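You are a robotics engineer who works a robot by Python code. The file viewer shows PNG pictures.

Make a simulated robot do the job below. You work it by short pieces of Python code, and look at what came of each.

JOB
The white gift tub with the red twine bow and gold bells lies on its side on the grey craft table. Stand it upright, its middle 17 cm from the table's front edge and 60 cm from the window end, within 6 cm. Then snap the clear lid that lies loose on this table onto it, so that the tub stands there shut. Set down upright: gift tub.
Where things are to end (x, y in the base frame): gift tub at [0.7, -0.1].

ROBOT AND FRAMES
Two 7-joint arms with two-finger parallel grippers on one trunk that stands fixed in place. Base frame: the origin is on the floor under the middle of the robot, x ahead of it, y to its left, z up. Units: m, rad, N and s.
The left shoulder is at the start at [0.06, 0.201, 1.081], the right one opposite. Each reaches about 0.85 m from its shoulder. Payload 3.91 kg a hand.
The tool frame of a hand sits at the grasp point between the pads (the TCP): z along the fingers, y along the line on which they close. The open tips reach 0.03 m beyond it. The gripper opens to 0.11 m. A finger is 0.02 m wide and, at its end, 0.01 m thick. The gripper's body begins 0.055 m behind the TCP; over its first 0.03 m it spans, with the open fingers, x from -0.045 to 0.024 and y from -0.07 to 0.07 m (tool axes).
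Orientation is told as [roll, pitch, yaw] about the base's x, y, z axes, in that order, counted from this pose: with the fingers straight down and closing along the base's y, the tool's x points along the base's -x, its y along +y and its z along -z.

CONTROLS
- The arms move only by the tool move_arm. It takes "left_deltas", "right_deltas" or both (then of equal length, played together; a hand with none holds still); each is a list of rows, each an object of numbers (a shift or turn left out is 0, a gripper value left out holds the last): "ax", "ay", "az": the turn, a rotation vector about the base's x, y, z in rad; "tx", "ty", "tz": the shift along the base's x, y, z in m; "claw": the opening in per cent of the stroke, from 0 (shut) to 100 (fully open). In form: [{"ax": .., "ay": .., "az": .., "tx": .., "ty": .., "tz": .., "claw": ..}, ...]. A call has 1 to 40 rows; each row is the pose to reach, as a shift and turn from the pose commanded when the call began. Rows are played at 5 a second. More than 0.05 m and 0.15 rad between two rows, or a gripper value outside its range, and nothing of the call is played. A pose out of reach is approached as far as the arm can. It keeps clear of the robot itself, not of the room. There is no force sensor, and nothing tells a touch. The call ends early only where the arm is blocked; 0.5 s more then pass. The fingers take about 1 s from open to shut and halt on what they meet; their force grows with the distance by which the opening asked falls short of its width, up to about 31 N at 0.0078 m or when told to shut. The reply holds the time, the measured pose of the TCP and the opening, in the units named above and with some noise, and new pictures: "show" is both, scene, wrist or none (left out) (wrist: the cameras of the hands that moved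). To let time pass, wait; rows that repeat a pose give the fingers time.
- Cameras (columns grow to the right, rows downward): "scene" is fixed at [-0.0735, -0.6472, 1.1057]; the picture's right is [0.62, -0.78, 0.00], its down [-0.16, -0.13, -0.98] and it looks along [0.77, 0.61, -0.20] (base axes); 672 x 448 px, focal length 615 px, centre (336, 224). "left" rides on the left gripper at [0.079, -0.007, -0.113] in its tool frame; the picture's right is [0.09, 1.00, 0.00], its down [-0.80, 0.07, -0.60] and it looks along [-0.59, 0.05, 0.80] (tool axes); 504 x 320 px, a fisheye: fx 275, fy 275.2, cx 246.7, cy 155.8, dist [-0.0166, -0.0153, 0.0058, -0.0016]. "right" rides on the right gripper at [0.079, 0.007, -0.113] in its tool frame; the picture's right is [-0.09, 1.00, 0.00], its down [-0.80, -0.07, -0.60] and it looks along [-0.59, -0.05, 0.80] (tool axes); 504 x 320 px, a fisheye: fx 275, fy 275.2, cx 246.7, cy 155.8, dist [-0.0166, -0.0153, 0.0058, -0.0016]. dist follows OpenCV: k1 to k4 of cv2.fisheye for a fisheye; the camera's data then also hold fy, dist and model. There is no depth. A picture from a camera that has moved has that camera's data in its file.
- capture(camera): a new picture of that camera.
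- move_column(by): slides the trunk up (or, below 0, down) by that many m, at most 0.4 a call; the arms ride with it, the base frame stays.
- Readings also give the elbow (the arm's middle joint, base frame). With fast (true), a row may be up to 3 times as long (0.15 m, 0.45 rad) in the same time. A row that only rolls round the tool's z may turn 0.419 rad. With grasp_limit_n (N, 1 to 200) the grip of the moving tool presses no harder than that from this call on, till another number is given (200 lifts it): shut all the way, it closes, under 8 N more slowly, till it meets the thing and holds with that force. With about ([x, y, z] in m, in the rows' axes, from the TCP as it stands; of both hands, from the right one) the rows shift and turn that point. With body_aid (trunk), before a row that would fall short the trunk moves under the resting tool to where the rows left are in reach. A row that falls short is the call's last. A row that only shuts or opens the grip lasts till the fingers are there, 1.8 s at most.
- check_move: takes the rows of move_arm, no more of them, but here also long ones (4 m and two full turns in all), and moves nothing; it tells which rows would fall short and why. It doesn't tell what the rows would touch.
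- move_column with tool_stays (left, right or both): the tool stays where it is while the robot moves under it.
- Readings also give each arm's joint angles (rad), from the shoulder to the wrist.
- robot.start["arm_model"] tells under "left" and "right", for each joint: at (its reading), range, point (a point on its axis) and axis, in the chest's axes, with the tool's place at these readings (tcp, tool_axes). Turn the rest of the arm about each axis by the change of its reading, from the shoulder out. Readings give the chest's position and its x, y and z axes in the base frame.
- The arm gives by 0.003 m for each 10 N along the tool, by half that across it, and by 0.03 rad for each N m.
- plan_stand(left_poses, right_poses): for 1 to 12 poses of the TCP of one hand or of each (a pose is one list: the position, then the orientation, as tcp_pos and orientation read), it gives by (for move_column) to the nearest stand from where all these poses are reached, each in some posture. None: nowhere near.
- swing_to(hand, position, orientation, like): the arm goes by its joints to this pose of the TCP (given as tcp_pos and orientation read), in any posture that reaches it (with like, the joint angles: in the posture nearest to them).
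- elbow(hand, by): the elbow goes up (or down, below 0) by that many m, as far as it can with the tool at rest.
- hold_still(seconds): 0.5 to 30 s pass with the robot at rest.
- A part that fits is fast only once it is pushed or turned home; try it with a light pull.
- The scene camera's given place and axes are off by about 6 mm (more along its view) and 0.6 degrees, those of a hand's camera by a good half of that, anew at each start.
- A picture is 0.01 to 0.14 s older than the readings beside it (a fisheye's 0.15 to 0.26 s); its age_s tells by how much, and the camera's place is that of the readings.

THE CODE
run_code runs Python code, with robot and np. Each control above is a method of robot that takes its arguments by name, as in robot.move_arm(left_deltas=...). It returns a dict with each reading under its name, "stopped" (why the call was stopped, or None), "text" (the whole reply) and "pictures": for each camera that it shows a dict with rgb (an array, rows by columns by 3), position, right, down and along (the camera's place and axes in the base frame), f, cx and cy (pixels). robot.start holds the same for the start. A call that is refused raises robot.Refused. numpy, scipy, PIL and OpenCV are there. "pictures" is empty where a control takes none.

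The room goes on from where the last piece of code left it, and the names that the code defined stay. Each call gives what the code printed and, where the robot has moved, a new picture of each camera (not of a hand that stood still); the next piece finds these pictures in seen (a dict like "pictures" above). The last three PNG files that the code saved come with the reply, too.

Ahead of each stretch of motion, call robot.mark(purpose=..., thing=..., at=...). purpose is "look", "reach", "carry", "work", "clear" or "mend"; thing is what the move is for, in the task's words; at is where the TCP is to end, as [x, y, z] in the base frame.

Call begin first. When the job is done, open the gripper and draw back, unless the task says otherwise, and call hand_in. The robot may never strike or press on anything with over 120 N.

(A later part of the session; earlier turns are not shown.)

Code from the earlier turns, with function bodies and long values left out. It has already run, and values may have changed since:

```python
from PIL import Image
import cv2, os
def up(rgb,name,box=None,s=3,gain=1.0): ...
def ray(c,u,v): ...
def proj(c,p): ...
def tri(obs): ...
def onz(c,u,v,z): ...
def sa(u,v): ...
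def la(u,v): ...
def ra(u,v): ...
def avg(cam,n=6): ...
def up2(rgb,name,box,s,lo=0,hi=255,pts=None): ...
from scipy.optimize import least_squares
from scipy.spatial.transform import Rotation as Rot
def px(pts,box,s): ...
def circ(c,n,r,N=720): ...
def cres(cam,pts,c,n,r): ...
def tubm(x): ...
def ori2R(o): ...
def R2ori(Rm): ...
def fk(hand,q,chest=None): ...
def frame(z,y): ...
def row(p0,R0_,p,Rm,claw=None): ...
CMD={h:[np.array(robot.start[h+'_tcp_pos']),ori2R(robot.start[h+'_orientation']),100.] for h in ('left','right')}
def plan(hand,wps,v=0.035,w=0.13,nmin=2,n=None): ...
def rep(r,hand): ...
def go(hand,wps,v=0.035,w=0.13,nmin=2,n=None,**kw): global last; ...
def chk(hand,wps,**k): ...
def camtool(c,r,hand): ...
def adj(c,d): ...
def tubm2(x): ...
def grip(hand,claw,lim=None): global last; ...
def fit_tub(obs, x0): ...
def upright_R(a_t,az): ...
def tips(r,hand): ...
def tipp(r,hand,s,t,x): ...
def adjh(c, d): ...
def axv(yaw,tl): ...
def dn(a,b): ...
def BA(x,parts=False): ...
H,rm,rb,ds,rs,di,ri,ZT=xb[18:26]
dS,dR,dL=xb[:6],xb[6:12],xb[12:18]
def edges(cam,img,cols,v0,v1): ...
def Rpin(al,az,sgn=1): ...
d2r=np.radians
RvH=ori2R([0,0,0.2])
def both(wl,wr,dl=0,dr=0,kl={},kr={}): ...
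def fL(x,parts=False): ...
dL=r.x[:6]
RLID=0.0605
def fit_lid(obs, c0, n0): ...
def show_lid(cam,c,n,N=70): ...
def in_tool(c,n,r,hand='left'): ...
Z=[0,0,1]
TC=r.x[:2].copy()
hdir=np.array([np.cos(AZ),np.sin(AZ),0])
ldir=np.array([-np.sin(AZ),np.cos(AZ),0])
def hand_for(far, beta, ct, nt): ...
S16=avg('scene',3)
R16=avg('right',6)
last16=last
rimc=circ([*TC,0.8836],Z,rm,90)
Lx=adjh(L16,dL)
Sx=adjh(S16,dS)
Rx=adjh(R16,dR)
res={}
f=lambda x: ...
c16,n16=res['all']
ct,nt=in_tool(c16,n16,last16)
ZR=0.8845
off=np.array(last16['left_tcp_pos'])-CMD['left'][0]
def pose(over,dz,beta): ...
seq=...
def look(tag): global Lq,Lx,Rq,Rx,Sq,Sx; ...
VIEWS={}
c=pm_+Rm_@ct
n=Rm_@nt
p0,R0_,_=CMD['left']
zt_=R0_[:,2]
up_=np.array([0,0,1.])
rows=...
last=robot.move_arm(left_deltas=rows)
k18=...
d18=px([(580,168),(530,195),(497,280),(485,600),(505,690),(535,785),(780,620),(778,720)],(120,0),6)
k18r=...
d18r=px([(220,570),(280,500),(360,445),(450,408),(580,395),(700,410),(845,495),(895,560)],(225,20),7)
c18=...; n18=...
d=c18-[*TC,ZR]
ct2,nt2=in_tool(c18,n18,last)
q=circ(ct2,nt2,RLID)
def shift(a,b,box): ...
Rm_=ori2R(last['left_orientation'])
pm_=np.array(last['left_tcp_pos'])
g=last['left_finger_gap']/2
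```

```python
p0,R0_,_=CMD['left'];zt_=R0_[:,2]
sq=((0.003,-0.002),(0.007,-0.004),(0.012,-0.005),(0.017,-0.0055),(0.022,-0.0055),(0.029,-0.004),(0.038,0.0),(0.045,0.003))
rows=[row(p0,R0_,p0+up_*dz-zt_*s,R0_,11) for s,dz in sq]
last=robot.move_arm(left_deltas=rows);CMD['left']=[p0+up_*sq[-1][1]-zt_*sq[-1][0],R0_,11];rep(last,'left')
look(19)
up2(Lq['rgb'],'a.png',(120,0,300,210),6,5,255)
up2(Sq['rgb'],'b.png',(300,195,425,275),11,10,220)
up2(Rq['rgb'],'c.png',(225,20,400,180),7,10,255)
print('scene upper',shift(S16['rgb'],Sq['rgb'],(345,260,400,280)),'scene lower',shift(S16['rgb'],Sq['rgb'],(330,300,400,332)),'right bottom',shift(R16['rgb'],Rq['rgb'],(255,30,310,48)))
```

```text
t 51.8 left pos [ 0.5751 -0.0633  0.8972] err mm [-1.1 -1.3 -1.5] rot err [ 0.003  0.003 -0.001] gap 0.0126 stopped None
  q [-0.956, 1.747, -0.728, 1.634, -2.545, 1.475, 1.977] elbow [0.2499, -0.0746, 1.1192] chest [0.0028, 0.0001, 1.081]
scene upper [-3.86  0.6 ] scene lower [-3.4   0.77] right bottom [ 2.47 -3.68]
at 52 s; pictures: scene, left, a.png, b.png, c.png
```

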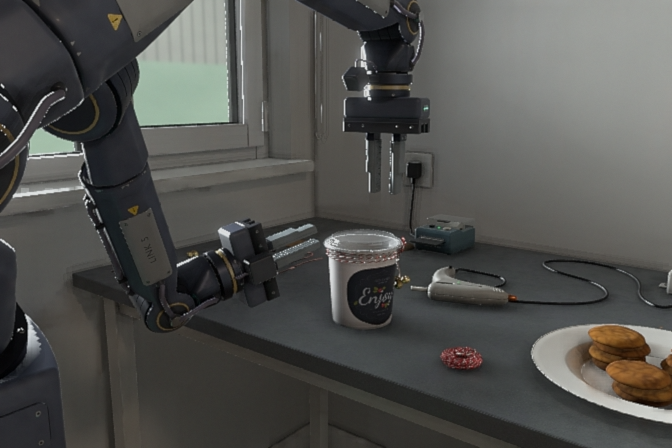

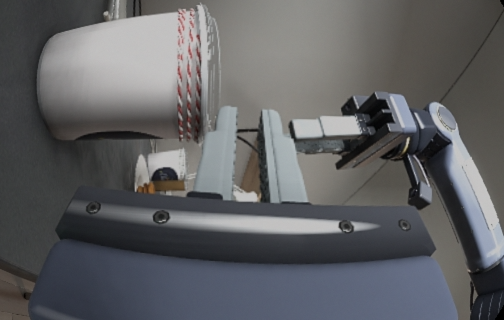

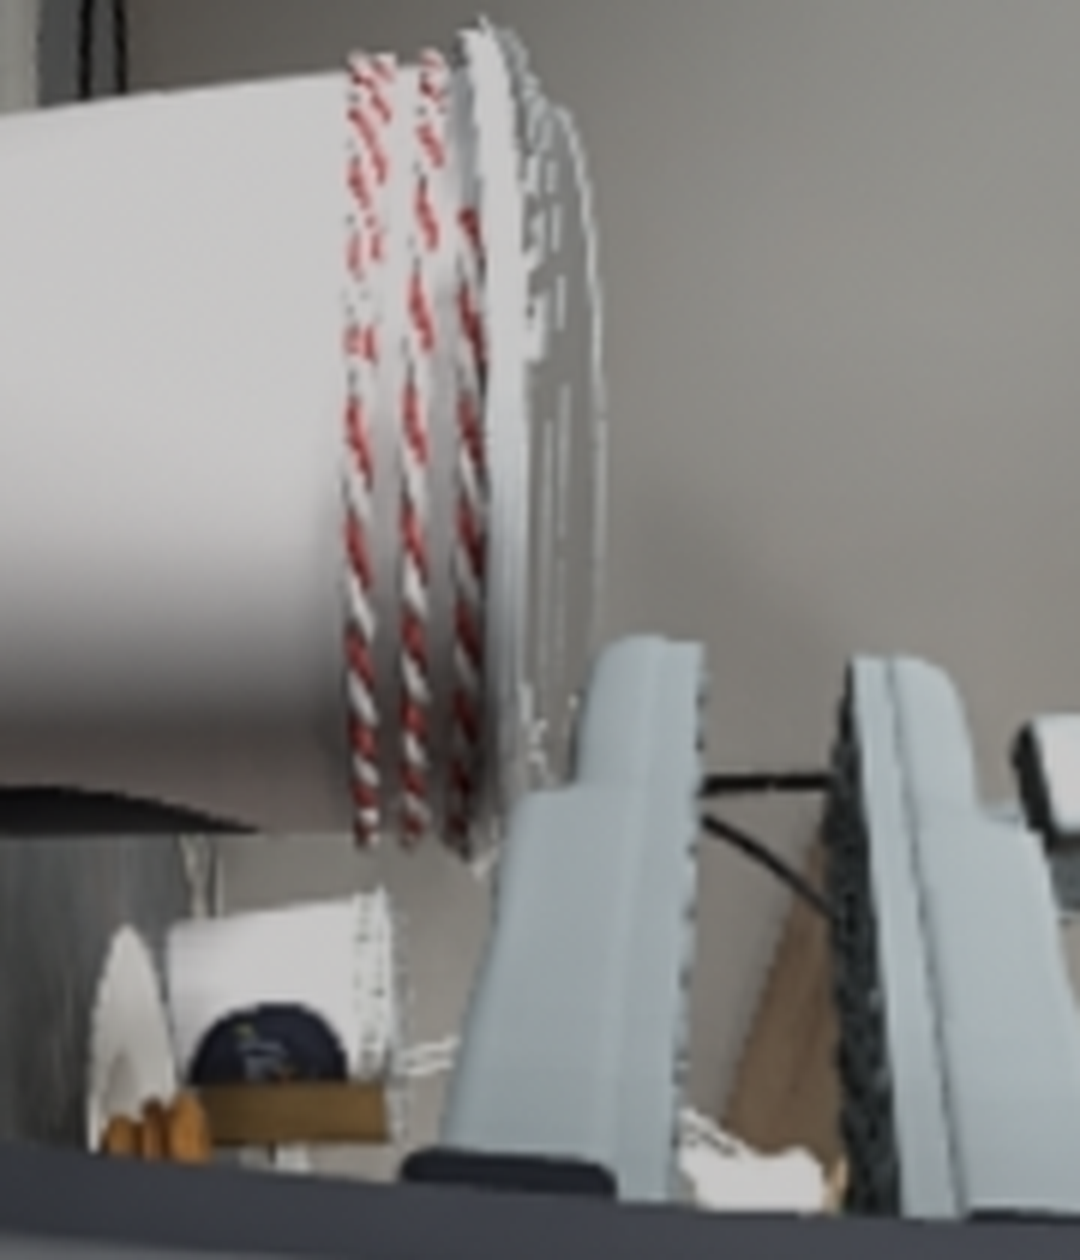

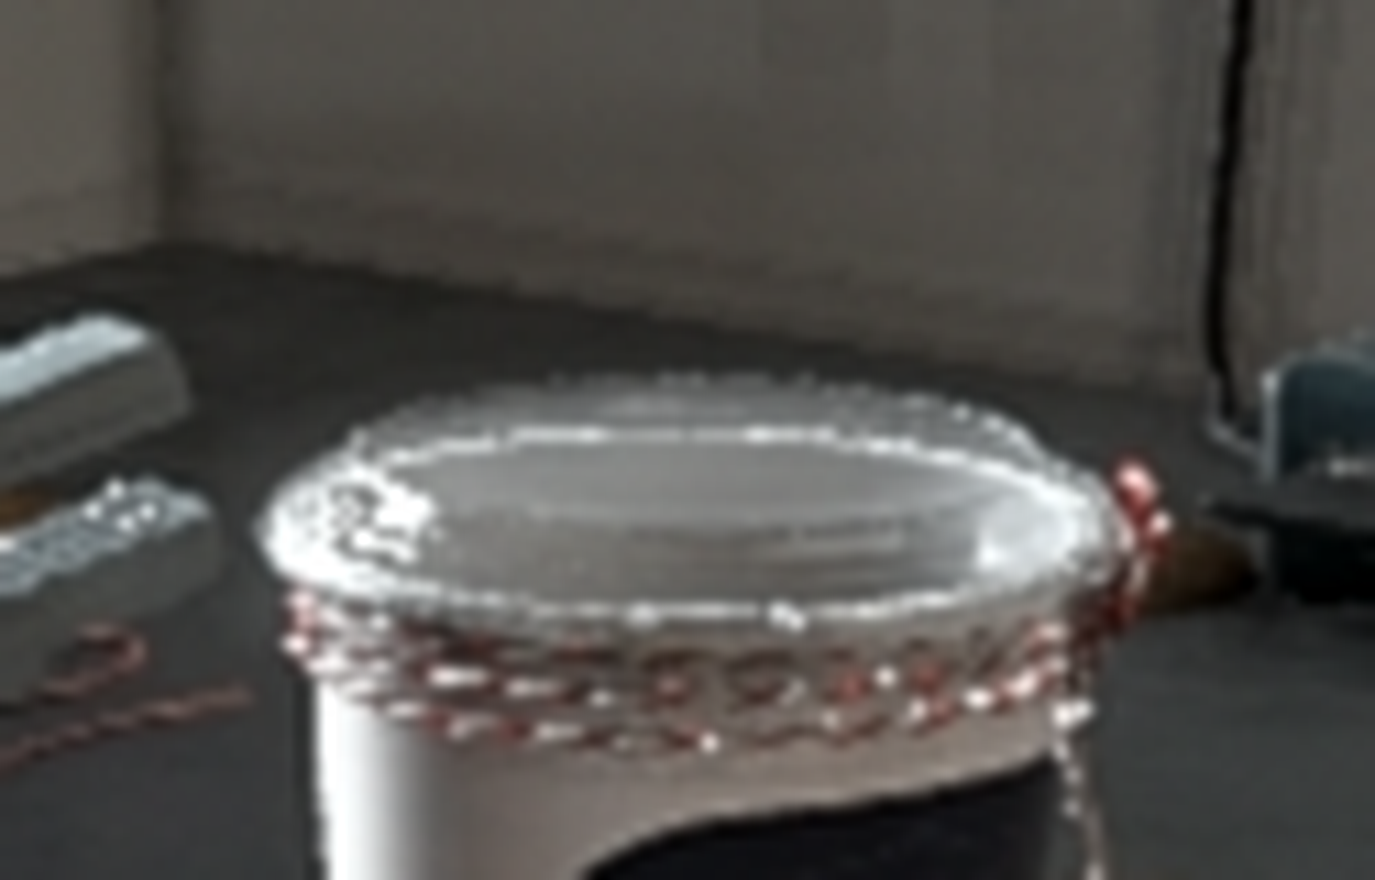

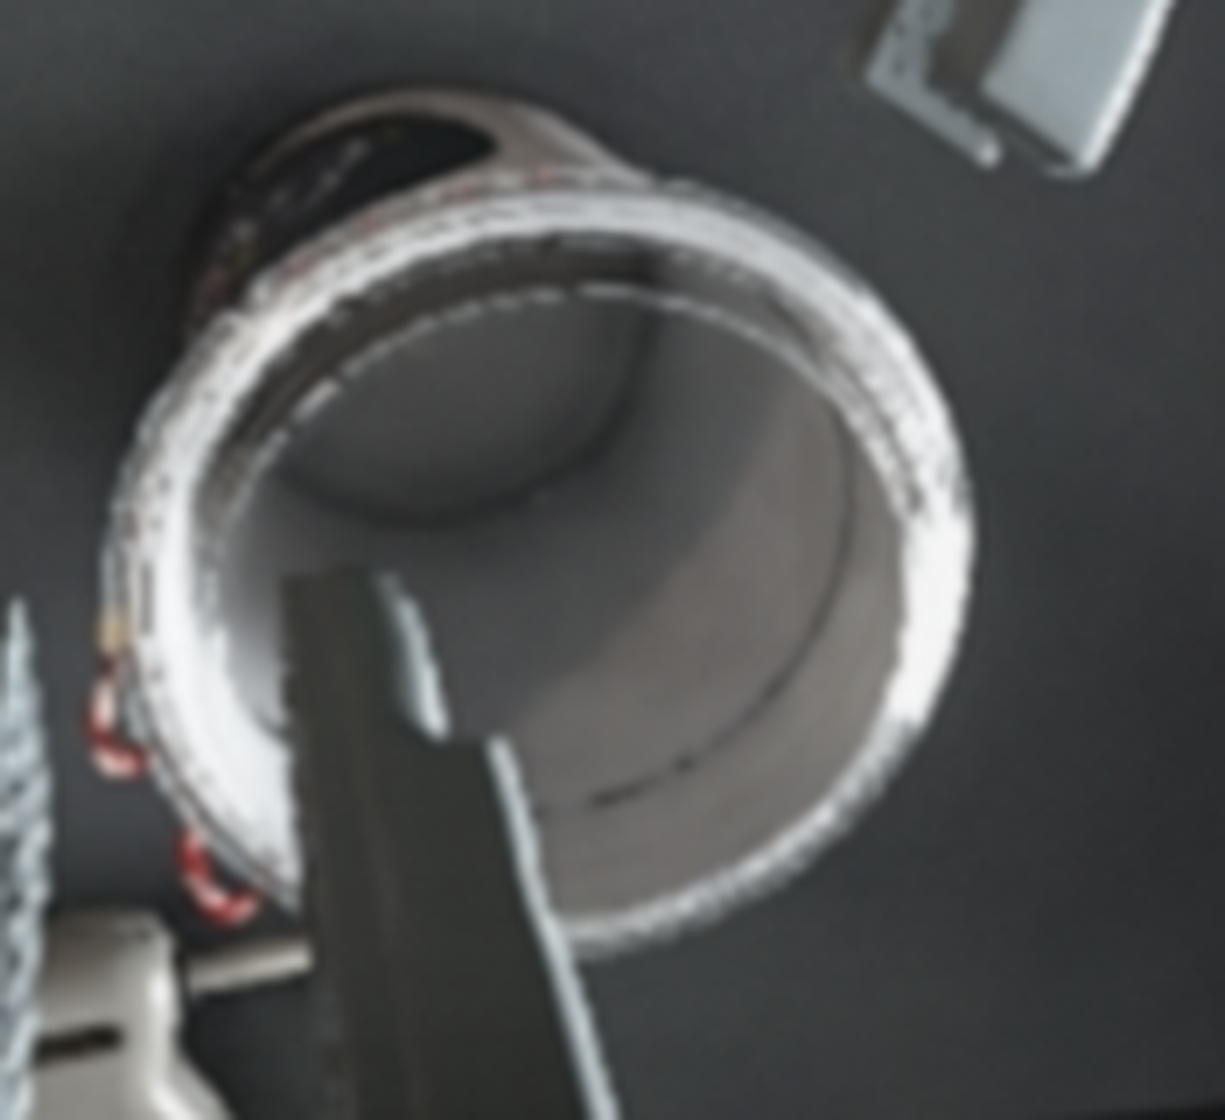

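```python
s19=px([(790,320),(830,390),(850,470),(845,560),(815,640),(765,705),(685,765),(600,800)],(225,20),7)
i19=px([(300,480),(370,515),(440,520),(520,495),(590,450),(635,380),(648,320)],(225,20),7)
b19=px([(290,135),(350,100),(420,90),(500,100)],(225,20),7)
d19r=px([(228,520),(262,460),(315,400),(380,345),(450,312),(530,293),(610,290),(700,305),(770,340),(840,400),(890,470)],(225,20),7)
k19r=px([(105,580),(130,455),(190,360),(680,182),(780,220),(870,290),(935,375),(970,480),(968,590),(930,710),(850,820),(740,905),(620,950),(270,895),(190,825),(135,735)],(225,20),7)
d19=px([(563,110),(582,170),(595,260),(602,400),(600,550),(595,630)],(120,0),6)
f=lambda x:np.concatenate([cres(Rx,s19,[x[0],x[1],0.8836-ds],Z,rs),0.5*cres(Rx,i19,[x[0],x[1],0.8836-H+di],Z,ri)])
r=least_squares(f,TC,x_scale=0.01);TC2=r.x;print('tub',TC2.round(4),np.abs(r.fun).mean())
c19,n19=fit_lid([(Lx,d19,0.0475,0.011,0.5),(Rx,k19r,RLID,0.002,1),(Rx,d19r,0.048,0.011,0.7)],[*TC2,0.882],[0,0,1])
print('lid',c19.round(4),n19.round(3),'off mm',((c19-[*TC2,ZR])*1000).round(1))
up2(Lq['rgb'],'a.png',(170,0,240,150),9,40,255,show_lid(Lx,c19,n19))
up2(Lq['rgb'],'b.png',(170,0,240,150),9,40,255)
pr=np.array([*TC2,0.925])
for ln in (0,):
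    print(robot.check_move(right_deltas=[row(CMD['right'][0],CMD['right'][1],pr+[0,0,0.03],RvH),row(CMD['right'][0],CMD['right'][1],pr-[0,0,0.02],RvH)])['text'])
```

```text
tub [ 0.6817 -0.1021] 0.2515587402898697
res 0.42
lid [ 0.6814 -0.1019  0.8834] [0.003 0.    1.   ] off mm [-0.3  0.1 -1.1]
every row is in reach
at 52 s; pictures: scene, a.png, b.png
```

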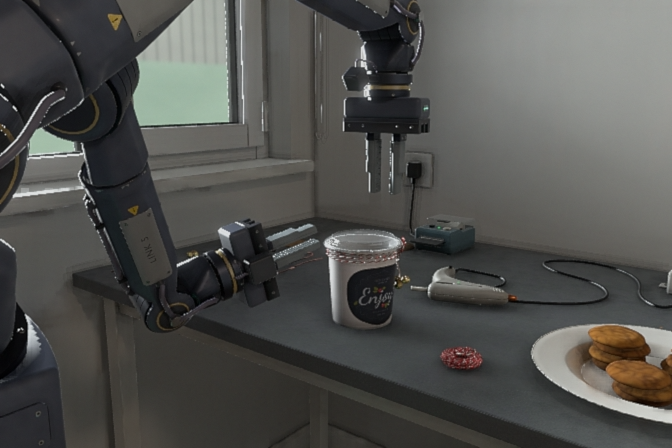

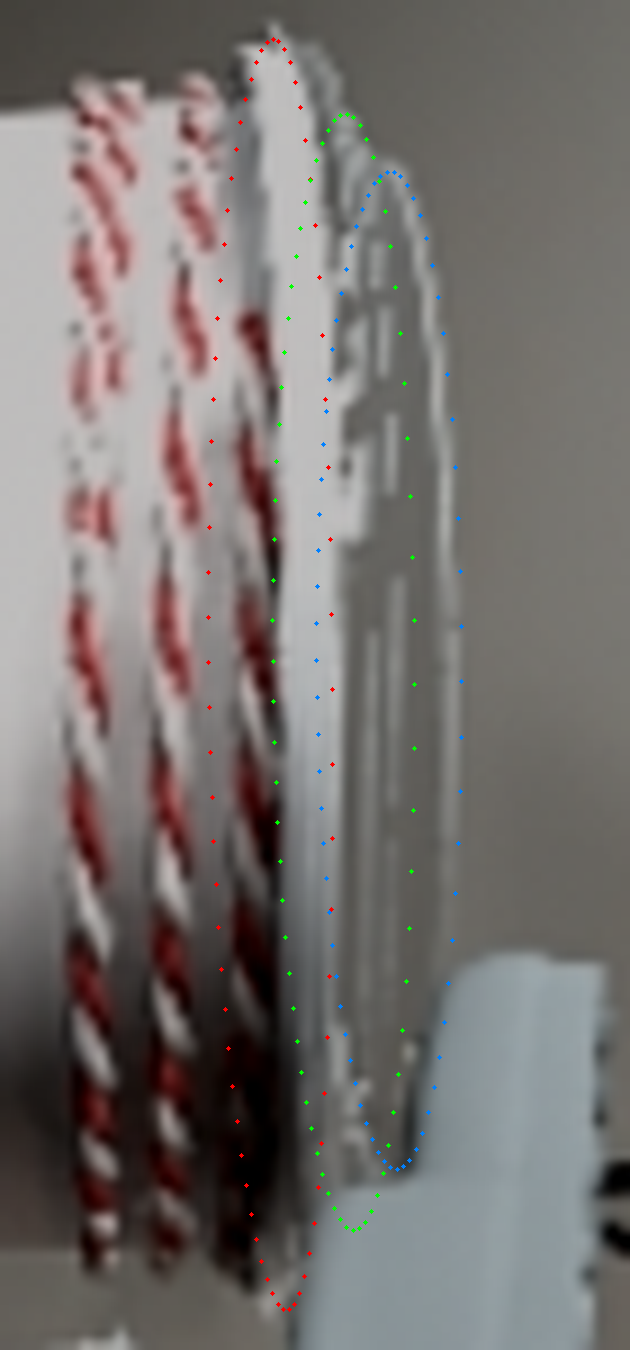

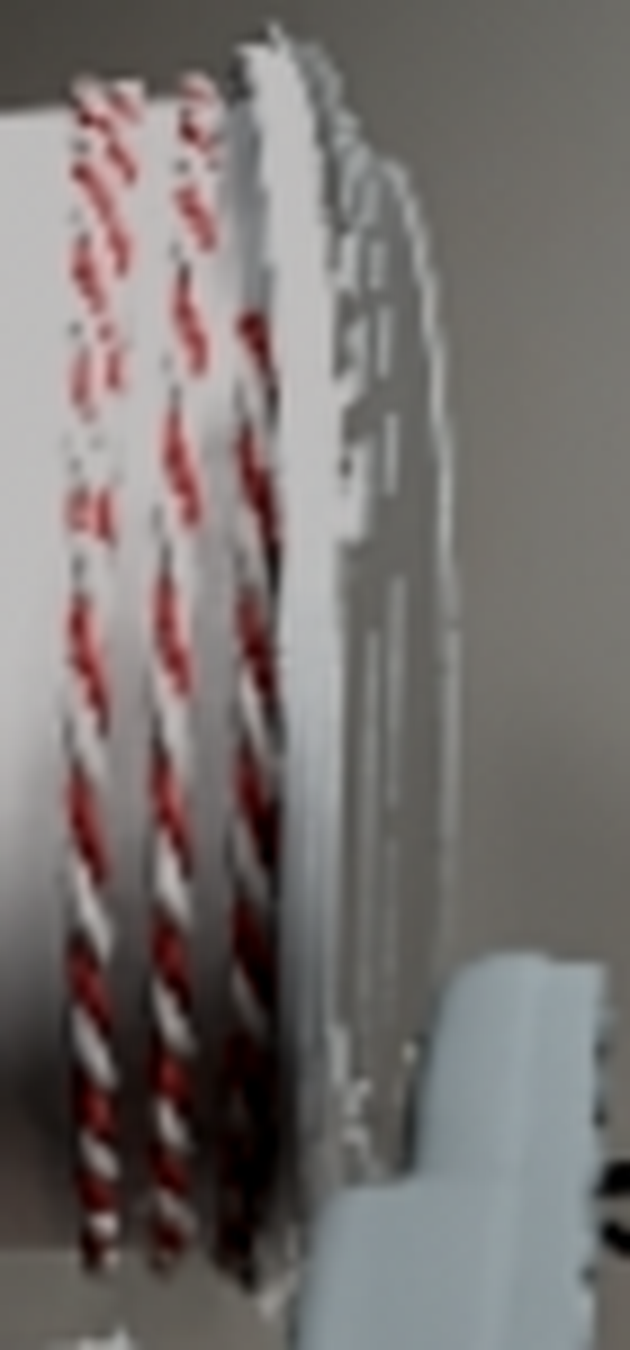

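```python
offR=np.array([-0.0013,0.0,0.0016])
ZC=0.8834+0.0112+0.03
pc=np.array([*TC2,ZC])-offR
robot.mark(purpose='reach',thing='clear lid',at=[round(TC2[0],3),round(TC2[1],3),round(ZC+0.004,3)])
go('right',[(pc+[-0.006,-0.012,0.04],RvH,18),(pc+[0,0,0.015],RvH,18),(pc+[0,0,0.004],RvH,18)],v=0.018)
look(20);Lb=Lq
robot.mark(purpose='work',thing='clear lid',at=[round(TC2[0],3),round(TC2[1],3),round(ZC-0.003,3)])
p0,R0_,_=CMD['right']
last=robot.move_arm(right_deltas=[dict(tz=-d) for d in (0.003,0.006,0.008,0.010,0.012)]);CMD['right'][0]=p0-[0,0,0.012];rep(last,'right')
look(21)
def side(imgs,name,box=(170,0,250,150),s=7):
    a=np.hstack([np.array(Image.fromarray(np.clip((im-40)/215*255,0,255).astype(np.uint8)).crop(box).resize(((box[2]-box[0])*s,(box[3]-box[1])*s),Image.LANCZOS)) for im in imgs]);Image.fromarray(a).save(name)
side([VIEWS[19][0]['rgb'],Lb['rgb'],Lq['rgb']],'a.png')
up2(Sq['rgb'],'b.png',(300,195,425,275),11,10,220)
```

```text
8 rows
t 54.4 right pos [ 0.6807 -0.1007  0.9271] err mm [-2.3  1.4  0.1] rot err [ 0.003  0.002 -0.001] gap 0.0205 stopped None
  q [-0.195, 1.299, -0.059, 0.515, -0.29, 1.398, 0.038] elbow [0.3807, -0.1722, 1.1881] chest [0.0023, -0.0011, 1.0798]
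t 55.5 right pos [ 0.6811 -0.1016  0.9235] err mm [-1.9  0.5  8.5] rot err [ 0.003 -0.001 -0.001] gap 0.0205 stopped None
  q [-0.192, 1.309, -0.061, 0.506, -0.288, 1.391, 0.037] elbow [0.3822, -0.1752, 1.1815] chest [0.0012, -0.0009, 1.0799]
at 56 s; pictures: scene, right, a.png, b.png
```

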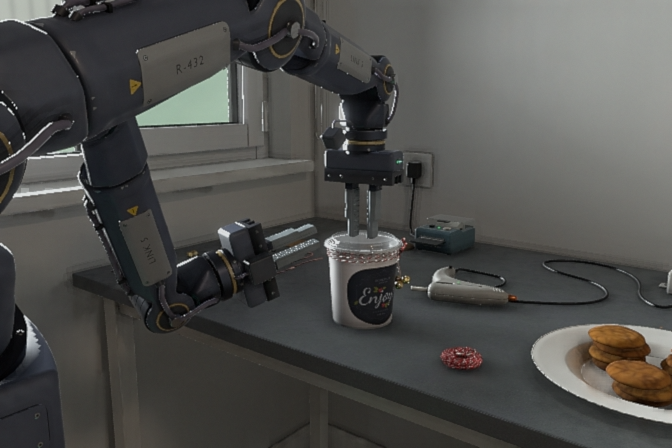

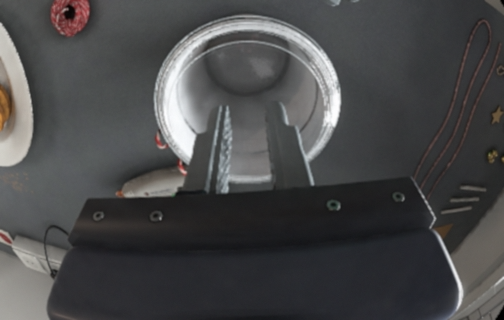

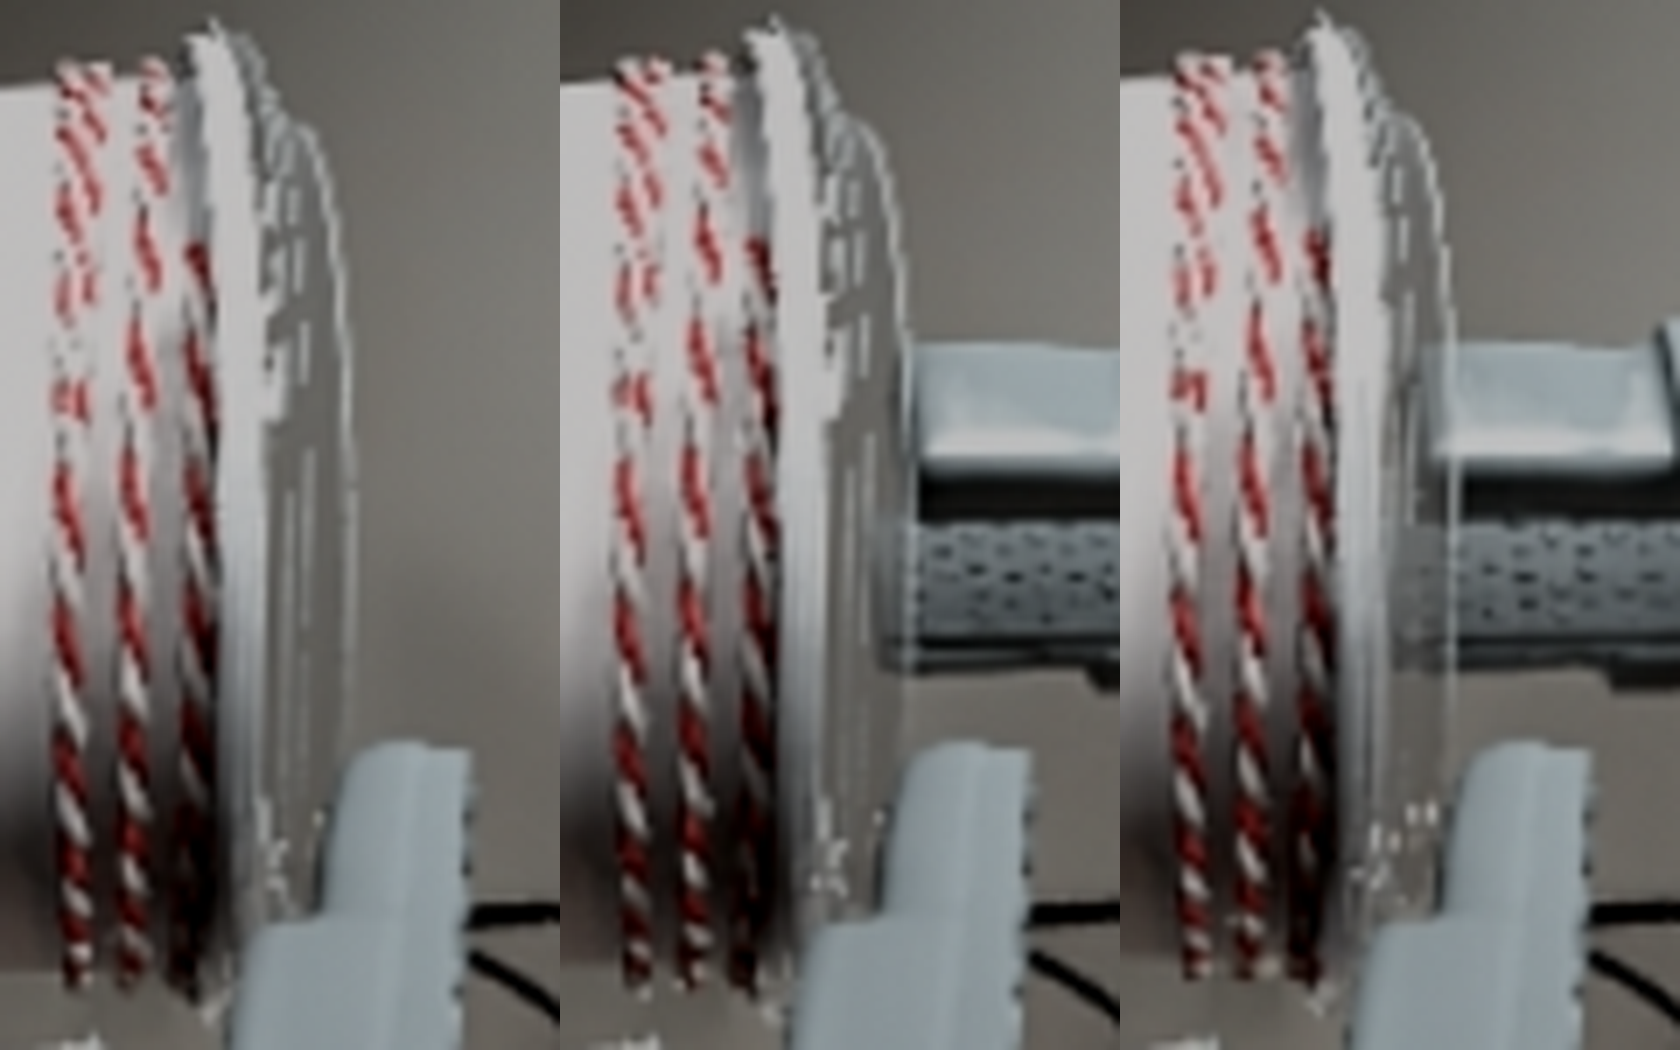

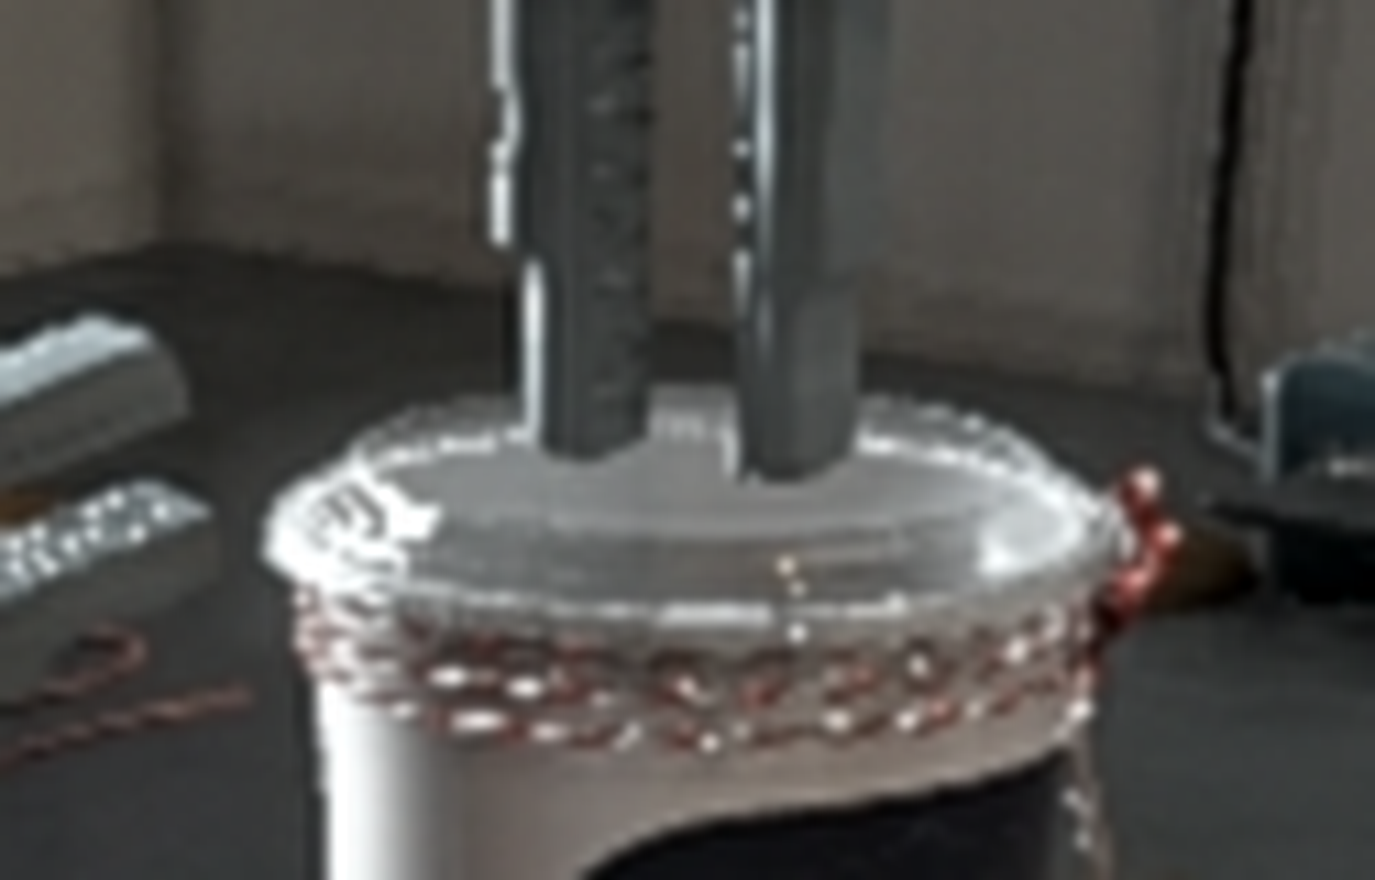

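```python
p0,R0_,_=CMD['right']
last=robot.move_arm(right_deltas=[dict(tz=-0.002),dict(tz=-0.004)]);CMD['right'][0]=p0-[0,0,0.004];rep(last,'right')
look(22)
def edge_pos(img,rows_,u0,u1,mode):
    g=img.mean(2);out=[]
    for v in rows_:
        p=g[v-2:v+3,u0:u1].mean(0)
        if mode=='ridge':
            p=p-np.median(p);i=np.argmax(p)
        else:
            p=-np.diff(p) if mode=='fall' else np.diff(p);i=np.argmax(p)
        i=min(max(i,1),len(p)-2);out.append(u0+i+0.5*(p[i-1]-p[i+1])/(p[i-1]-2*p[i]+p[i+1])+(0 if mode=='ridge' else 0.5))
    return np.round(out,2)
for t in (19,20,21,22):
    im=VIEWS[t][0]['rgb'];print(t,'dome',edge_pos(im,[30,36,42,100],213,224,'ridge'),'twine',shift(VIEWS[19][0]['rgb'],im,(172,50,195,130)))
side([VIEWS[20][0]['rgb'],VIEWS[21][0]['rgb'],Lq['rgb']],'a.png')
```

```text
t 56.4 right pos [ 0.6813 -0.1016  0.9233] err mm [-1.7  0.5 12.3] rot err [ 0.004 -0.002 -0.001] gap 0.0205 stopped None
  q [-0.18, 1.314, -0.01, 0.499, -0.337, 1.396, 0.047] elbow [0.3835, -0.1769, 1.1798] chest [0.001, 0.0001, 1.0799]
19 dome [216.7  217.26 218.1  219.49] twine [0. 0.]
20 dome [216.94 217.44 218.12 219.8 ] twine [ 0.1  -0.82]
21 dome [214.94 215.87 215.98 217.11] twine [-0.2  -1.86]
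22 dome [213.81 214.77 215.21 216.4 ] twine [-1.13 -2.14]
at 56 s; pictures: scene, a.png
```

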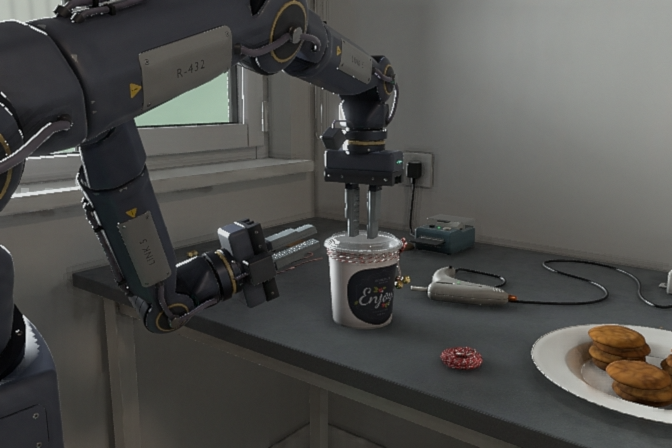

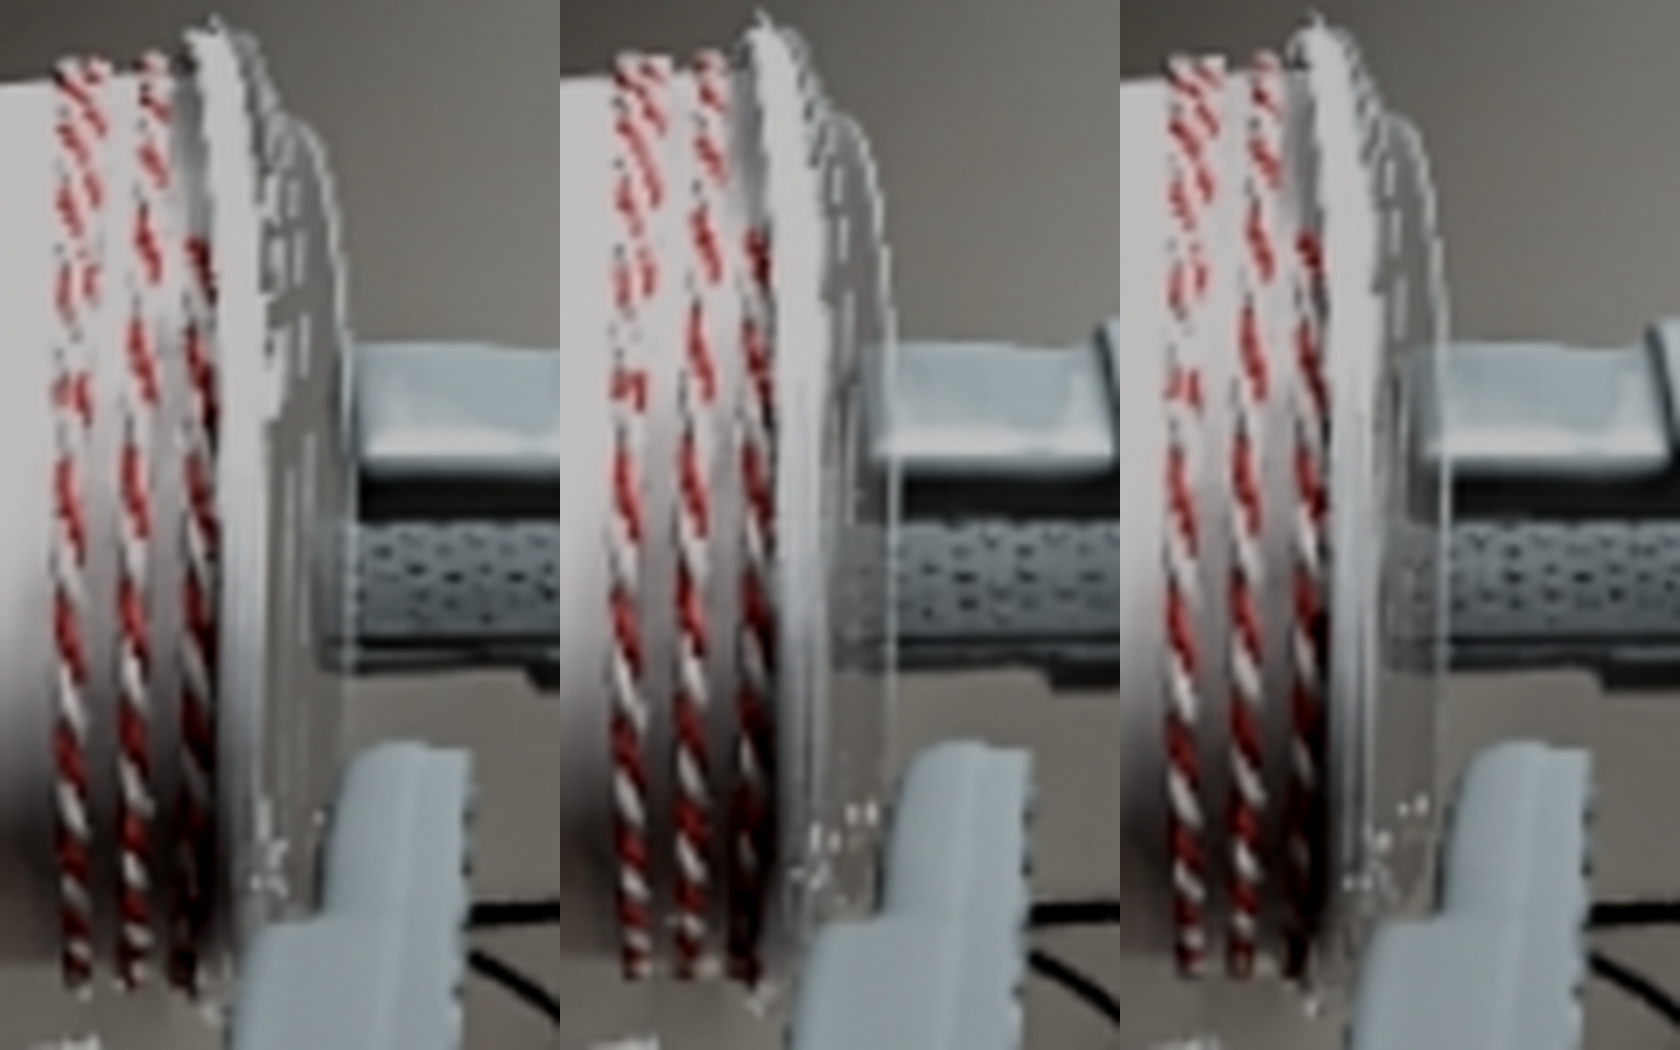

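```python
p0,R0_,_=CMD['right']
robot.mark(purpose='clear',thing='clear lid',at=(p0+[0,0,0.035]).round(3).tolist())
last=robot.move_arm(right_deltas=[dict(tz=d) for d in (0.005,0.011,0.018,0.027,0.035)]);CMD['right'][0]=p0+[0,0,0.035];rep(last,'right')
look(23)
for t in (19,20,21,22,23):
    im=VIEWS[t][0]['rgb'];sh=shift(VIEWS[19][0]['rgb'],im,(172,50,195,130));print(t,'dome rel. to tub',(edge_pos(im,[30,36,42,70,85,100],213,224,'ridge')-sh[0]).round(2),'twine',sh)
side([VIEWS[19][0]['rgb'],VIEWS[22][0]['rgb'],Lq['rgb']],'a.png')
a=np.vstack([np.array(Image.fromarray(np.clip((im-10)/210*255,0,255).astype(np.uint8)).crop((315,222,415,268)).resize((1300,598),Image.LANCZOS)) for im in (VIEWS[19][1]['rgb'],Sq['rgb'])]);Image.fromarray(a).save('b.png')
up2(Rq['rgb'],'c.png',(150,0,350,190),6,10,255)
```

```text
t 57.8 right pos [ 0.681  -0.1009  0.9474] err mm [-2.   1.2  1.4] rot err [ 0.004 -0.001  0.001] gap 0.0205 stopped None
  q [-0.194, 1.279, -0.012, 0.492, -0.333, 1.443, 0.045] elbow [0.3766, -0.1759, 1.1927] chest [0.0014, -0.0019, 1.0811]
19 dome rel. to tub [216.7  217.26 218.1  219.82 219.78 219.49] twine [0. 0.]
20 dome rel. to tub [216.84 217.34 218.02 213.5  219.49 219.7 ] twine [ 0.1  -0.82]
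21 dome rel. to tub [215.14 216.07 216.18 217.33 217.17 217.31] twine [-0.2  -1.86]
22 dome rel. to tub [214.94 215.9  216.34 217.09 216.9  217.53] twine [-1.13 -2.14]
23 dome rel. to tub [214.93 215.84 216.73 217.16 217.94 217.32] twine [-1.01 -1.95]
at 58 s; pictures: scene, right, a.png, b.png, c.png
```

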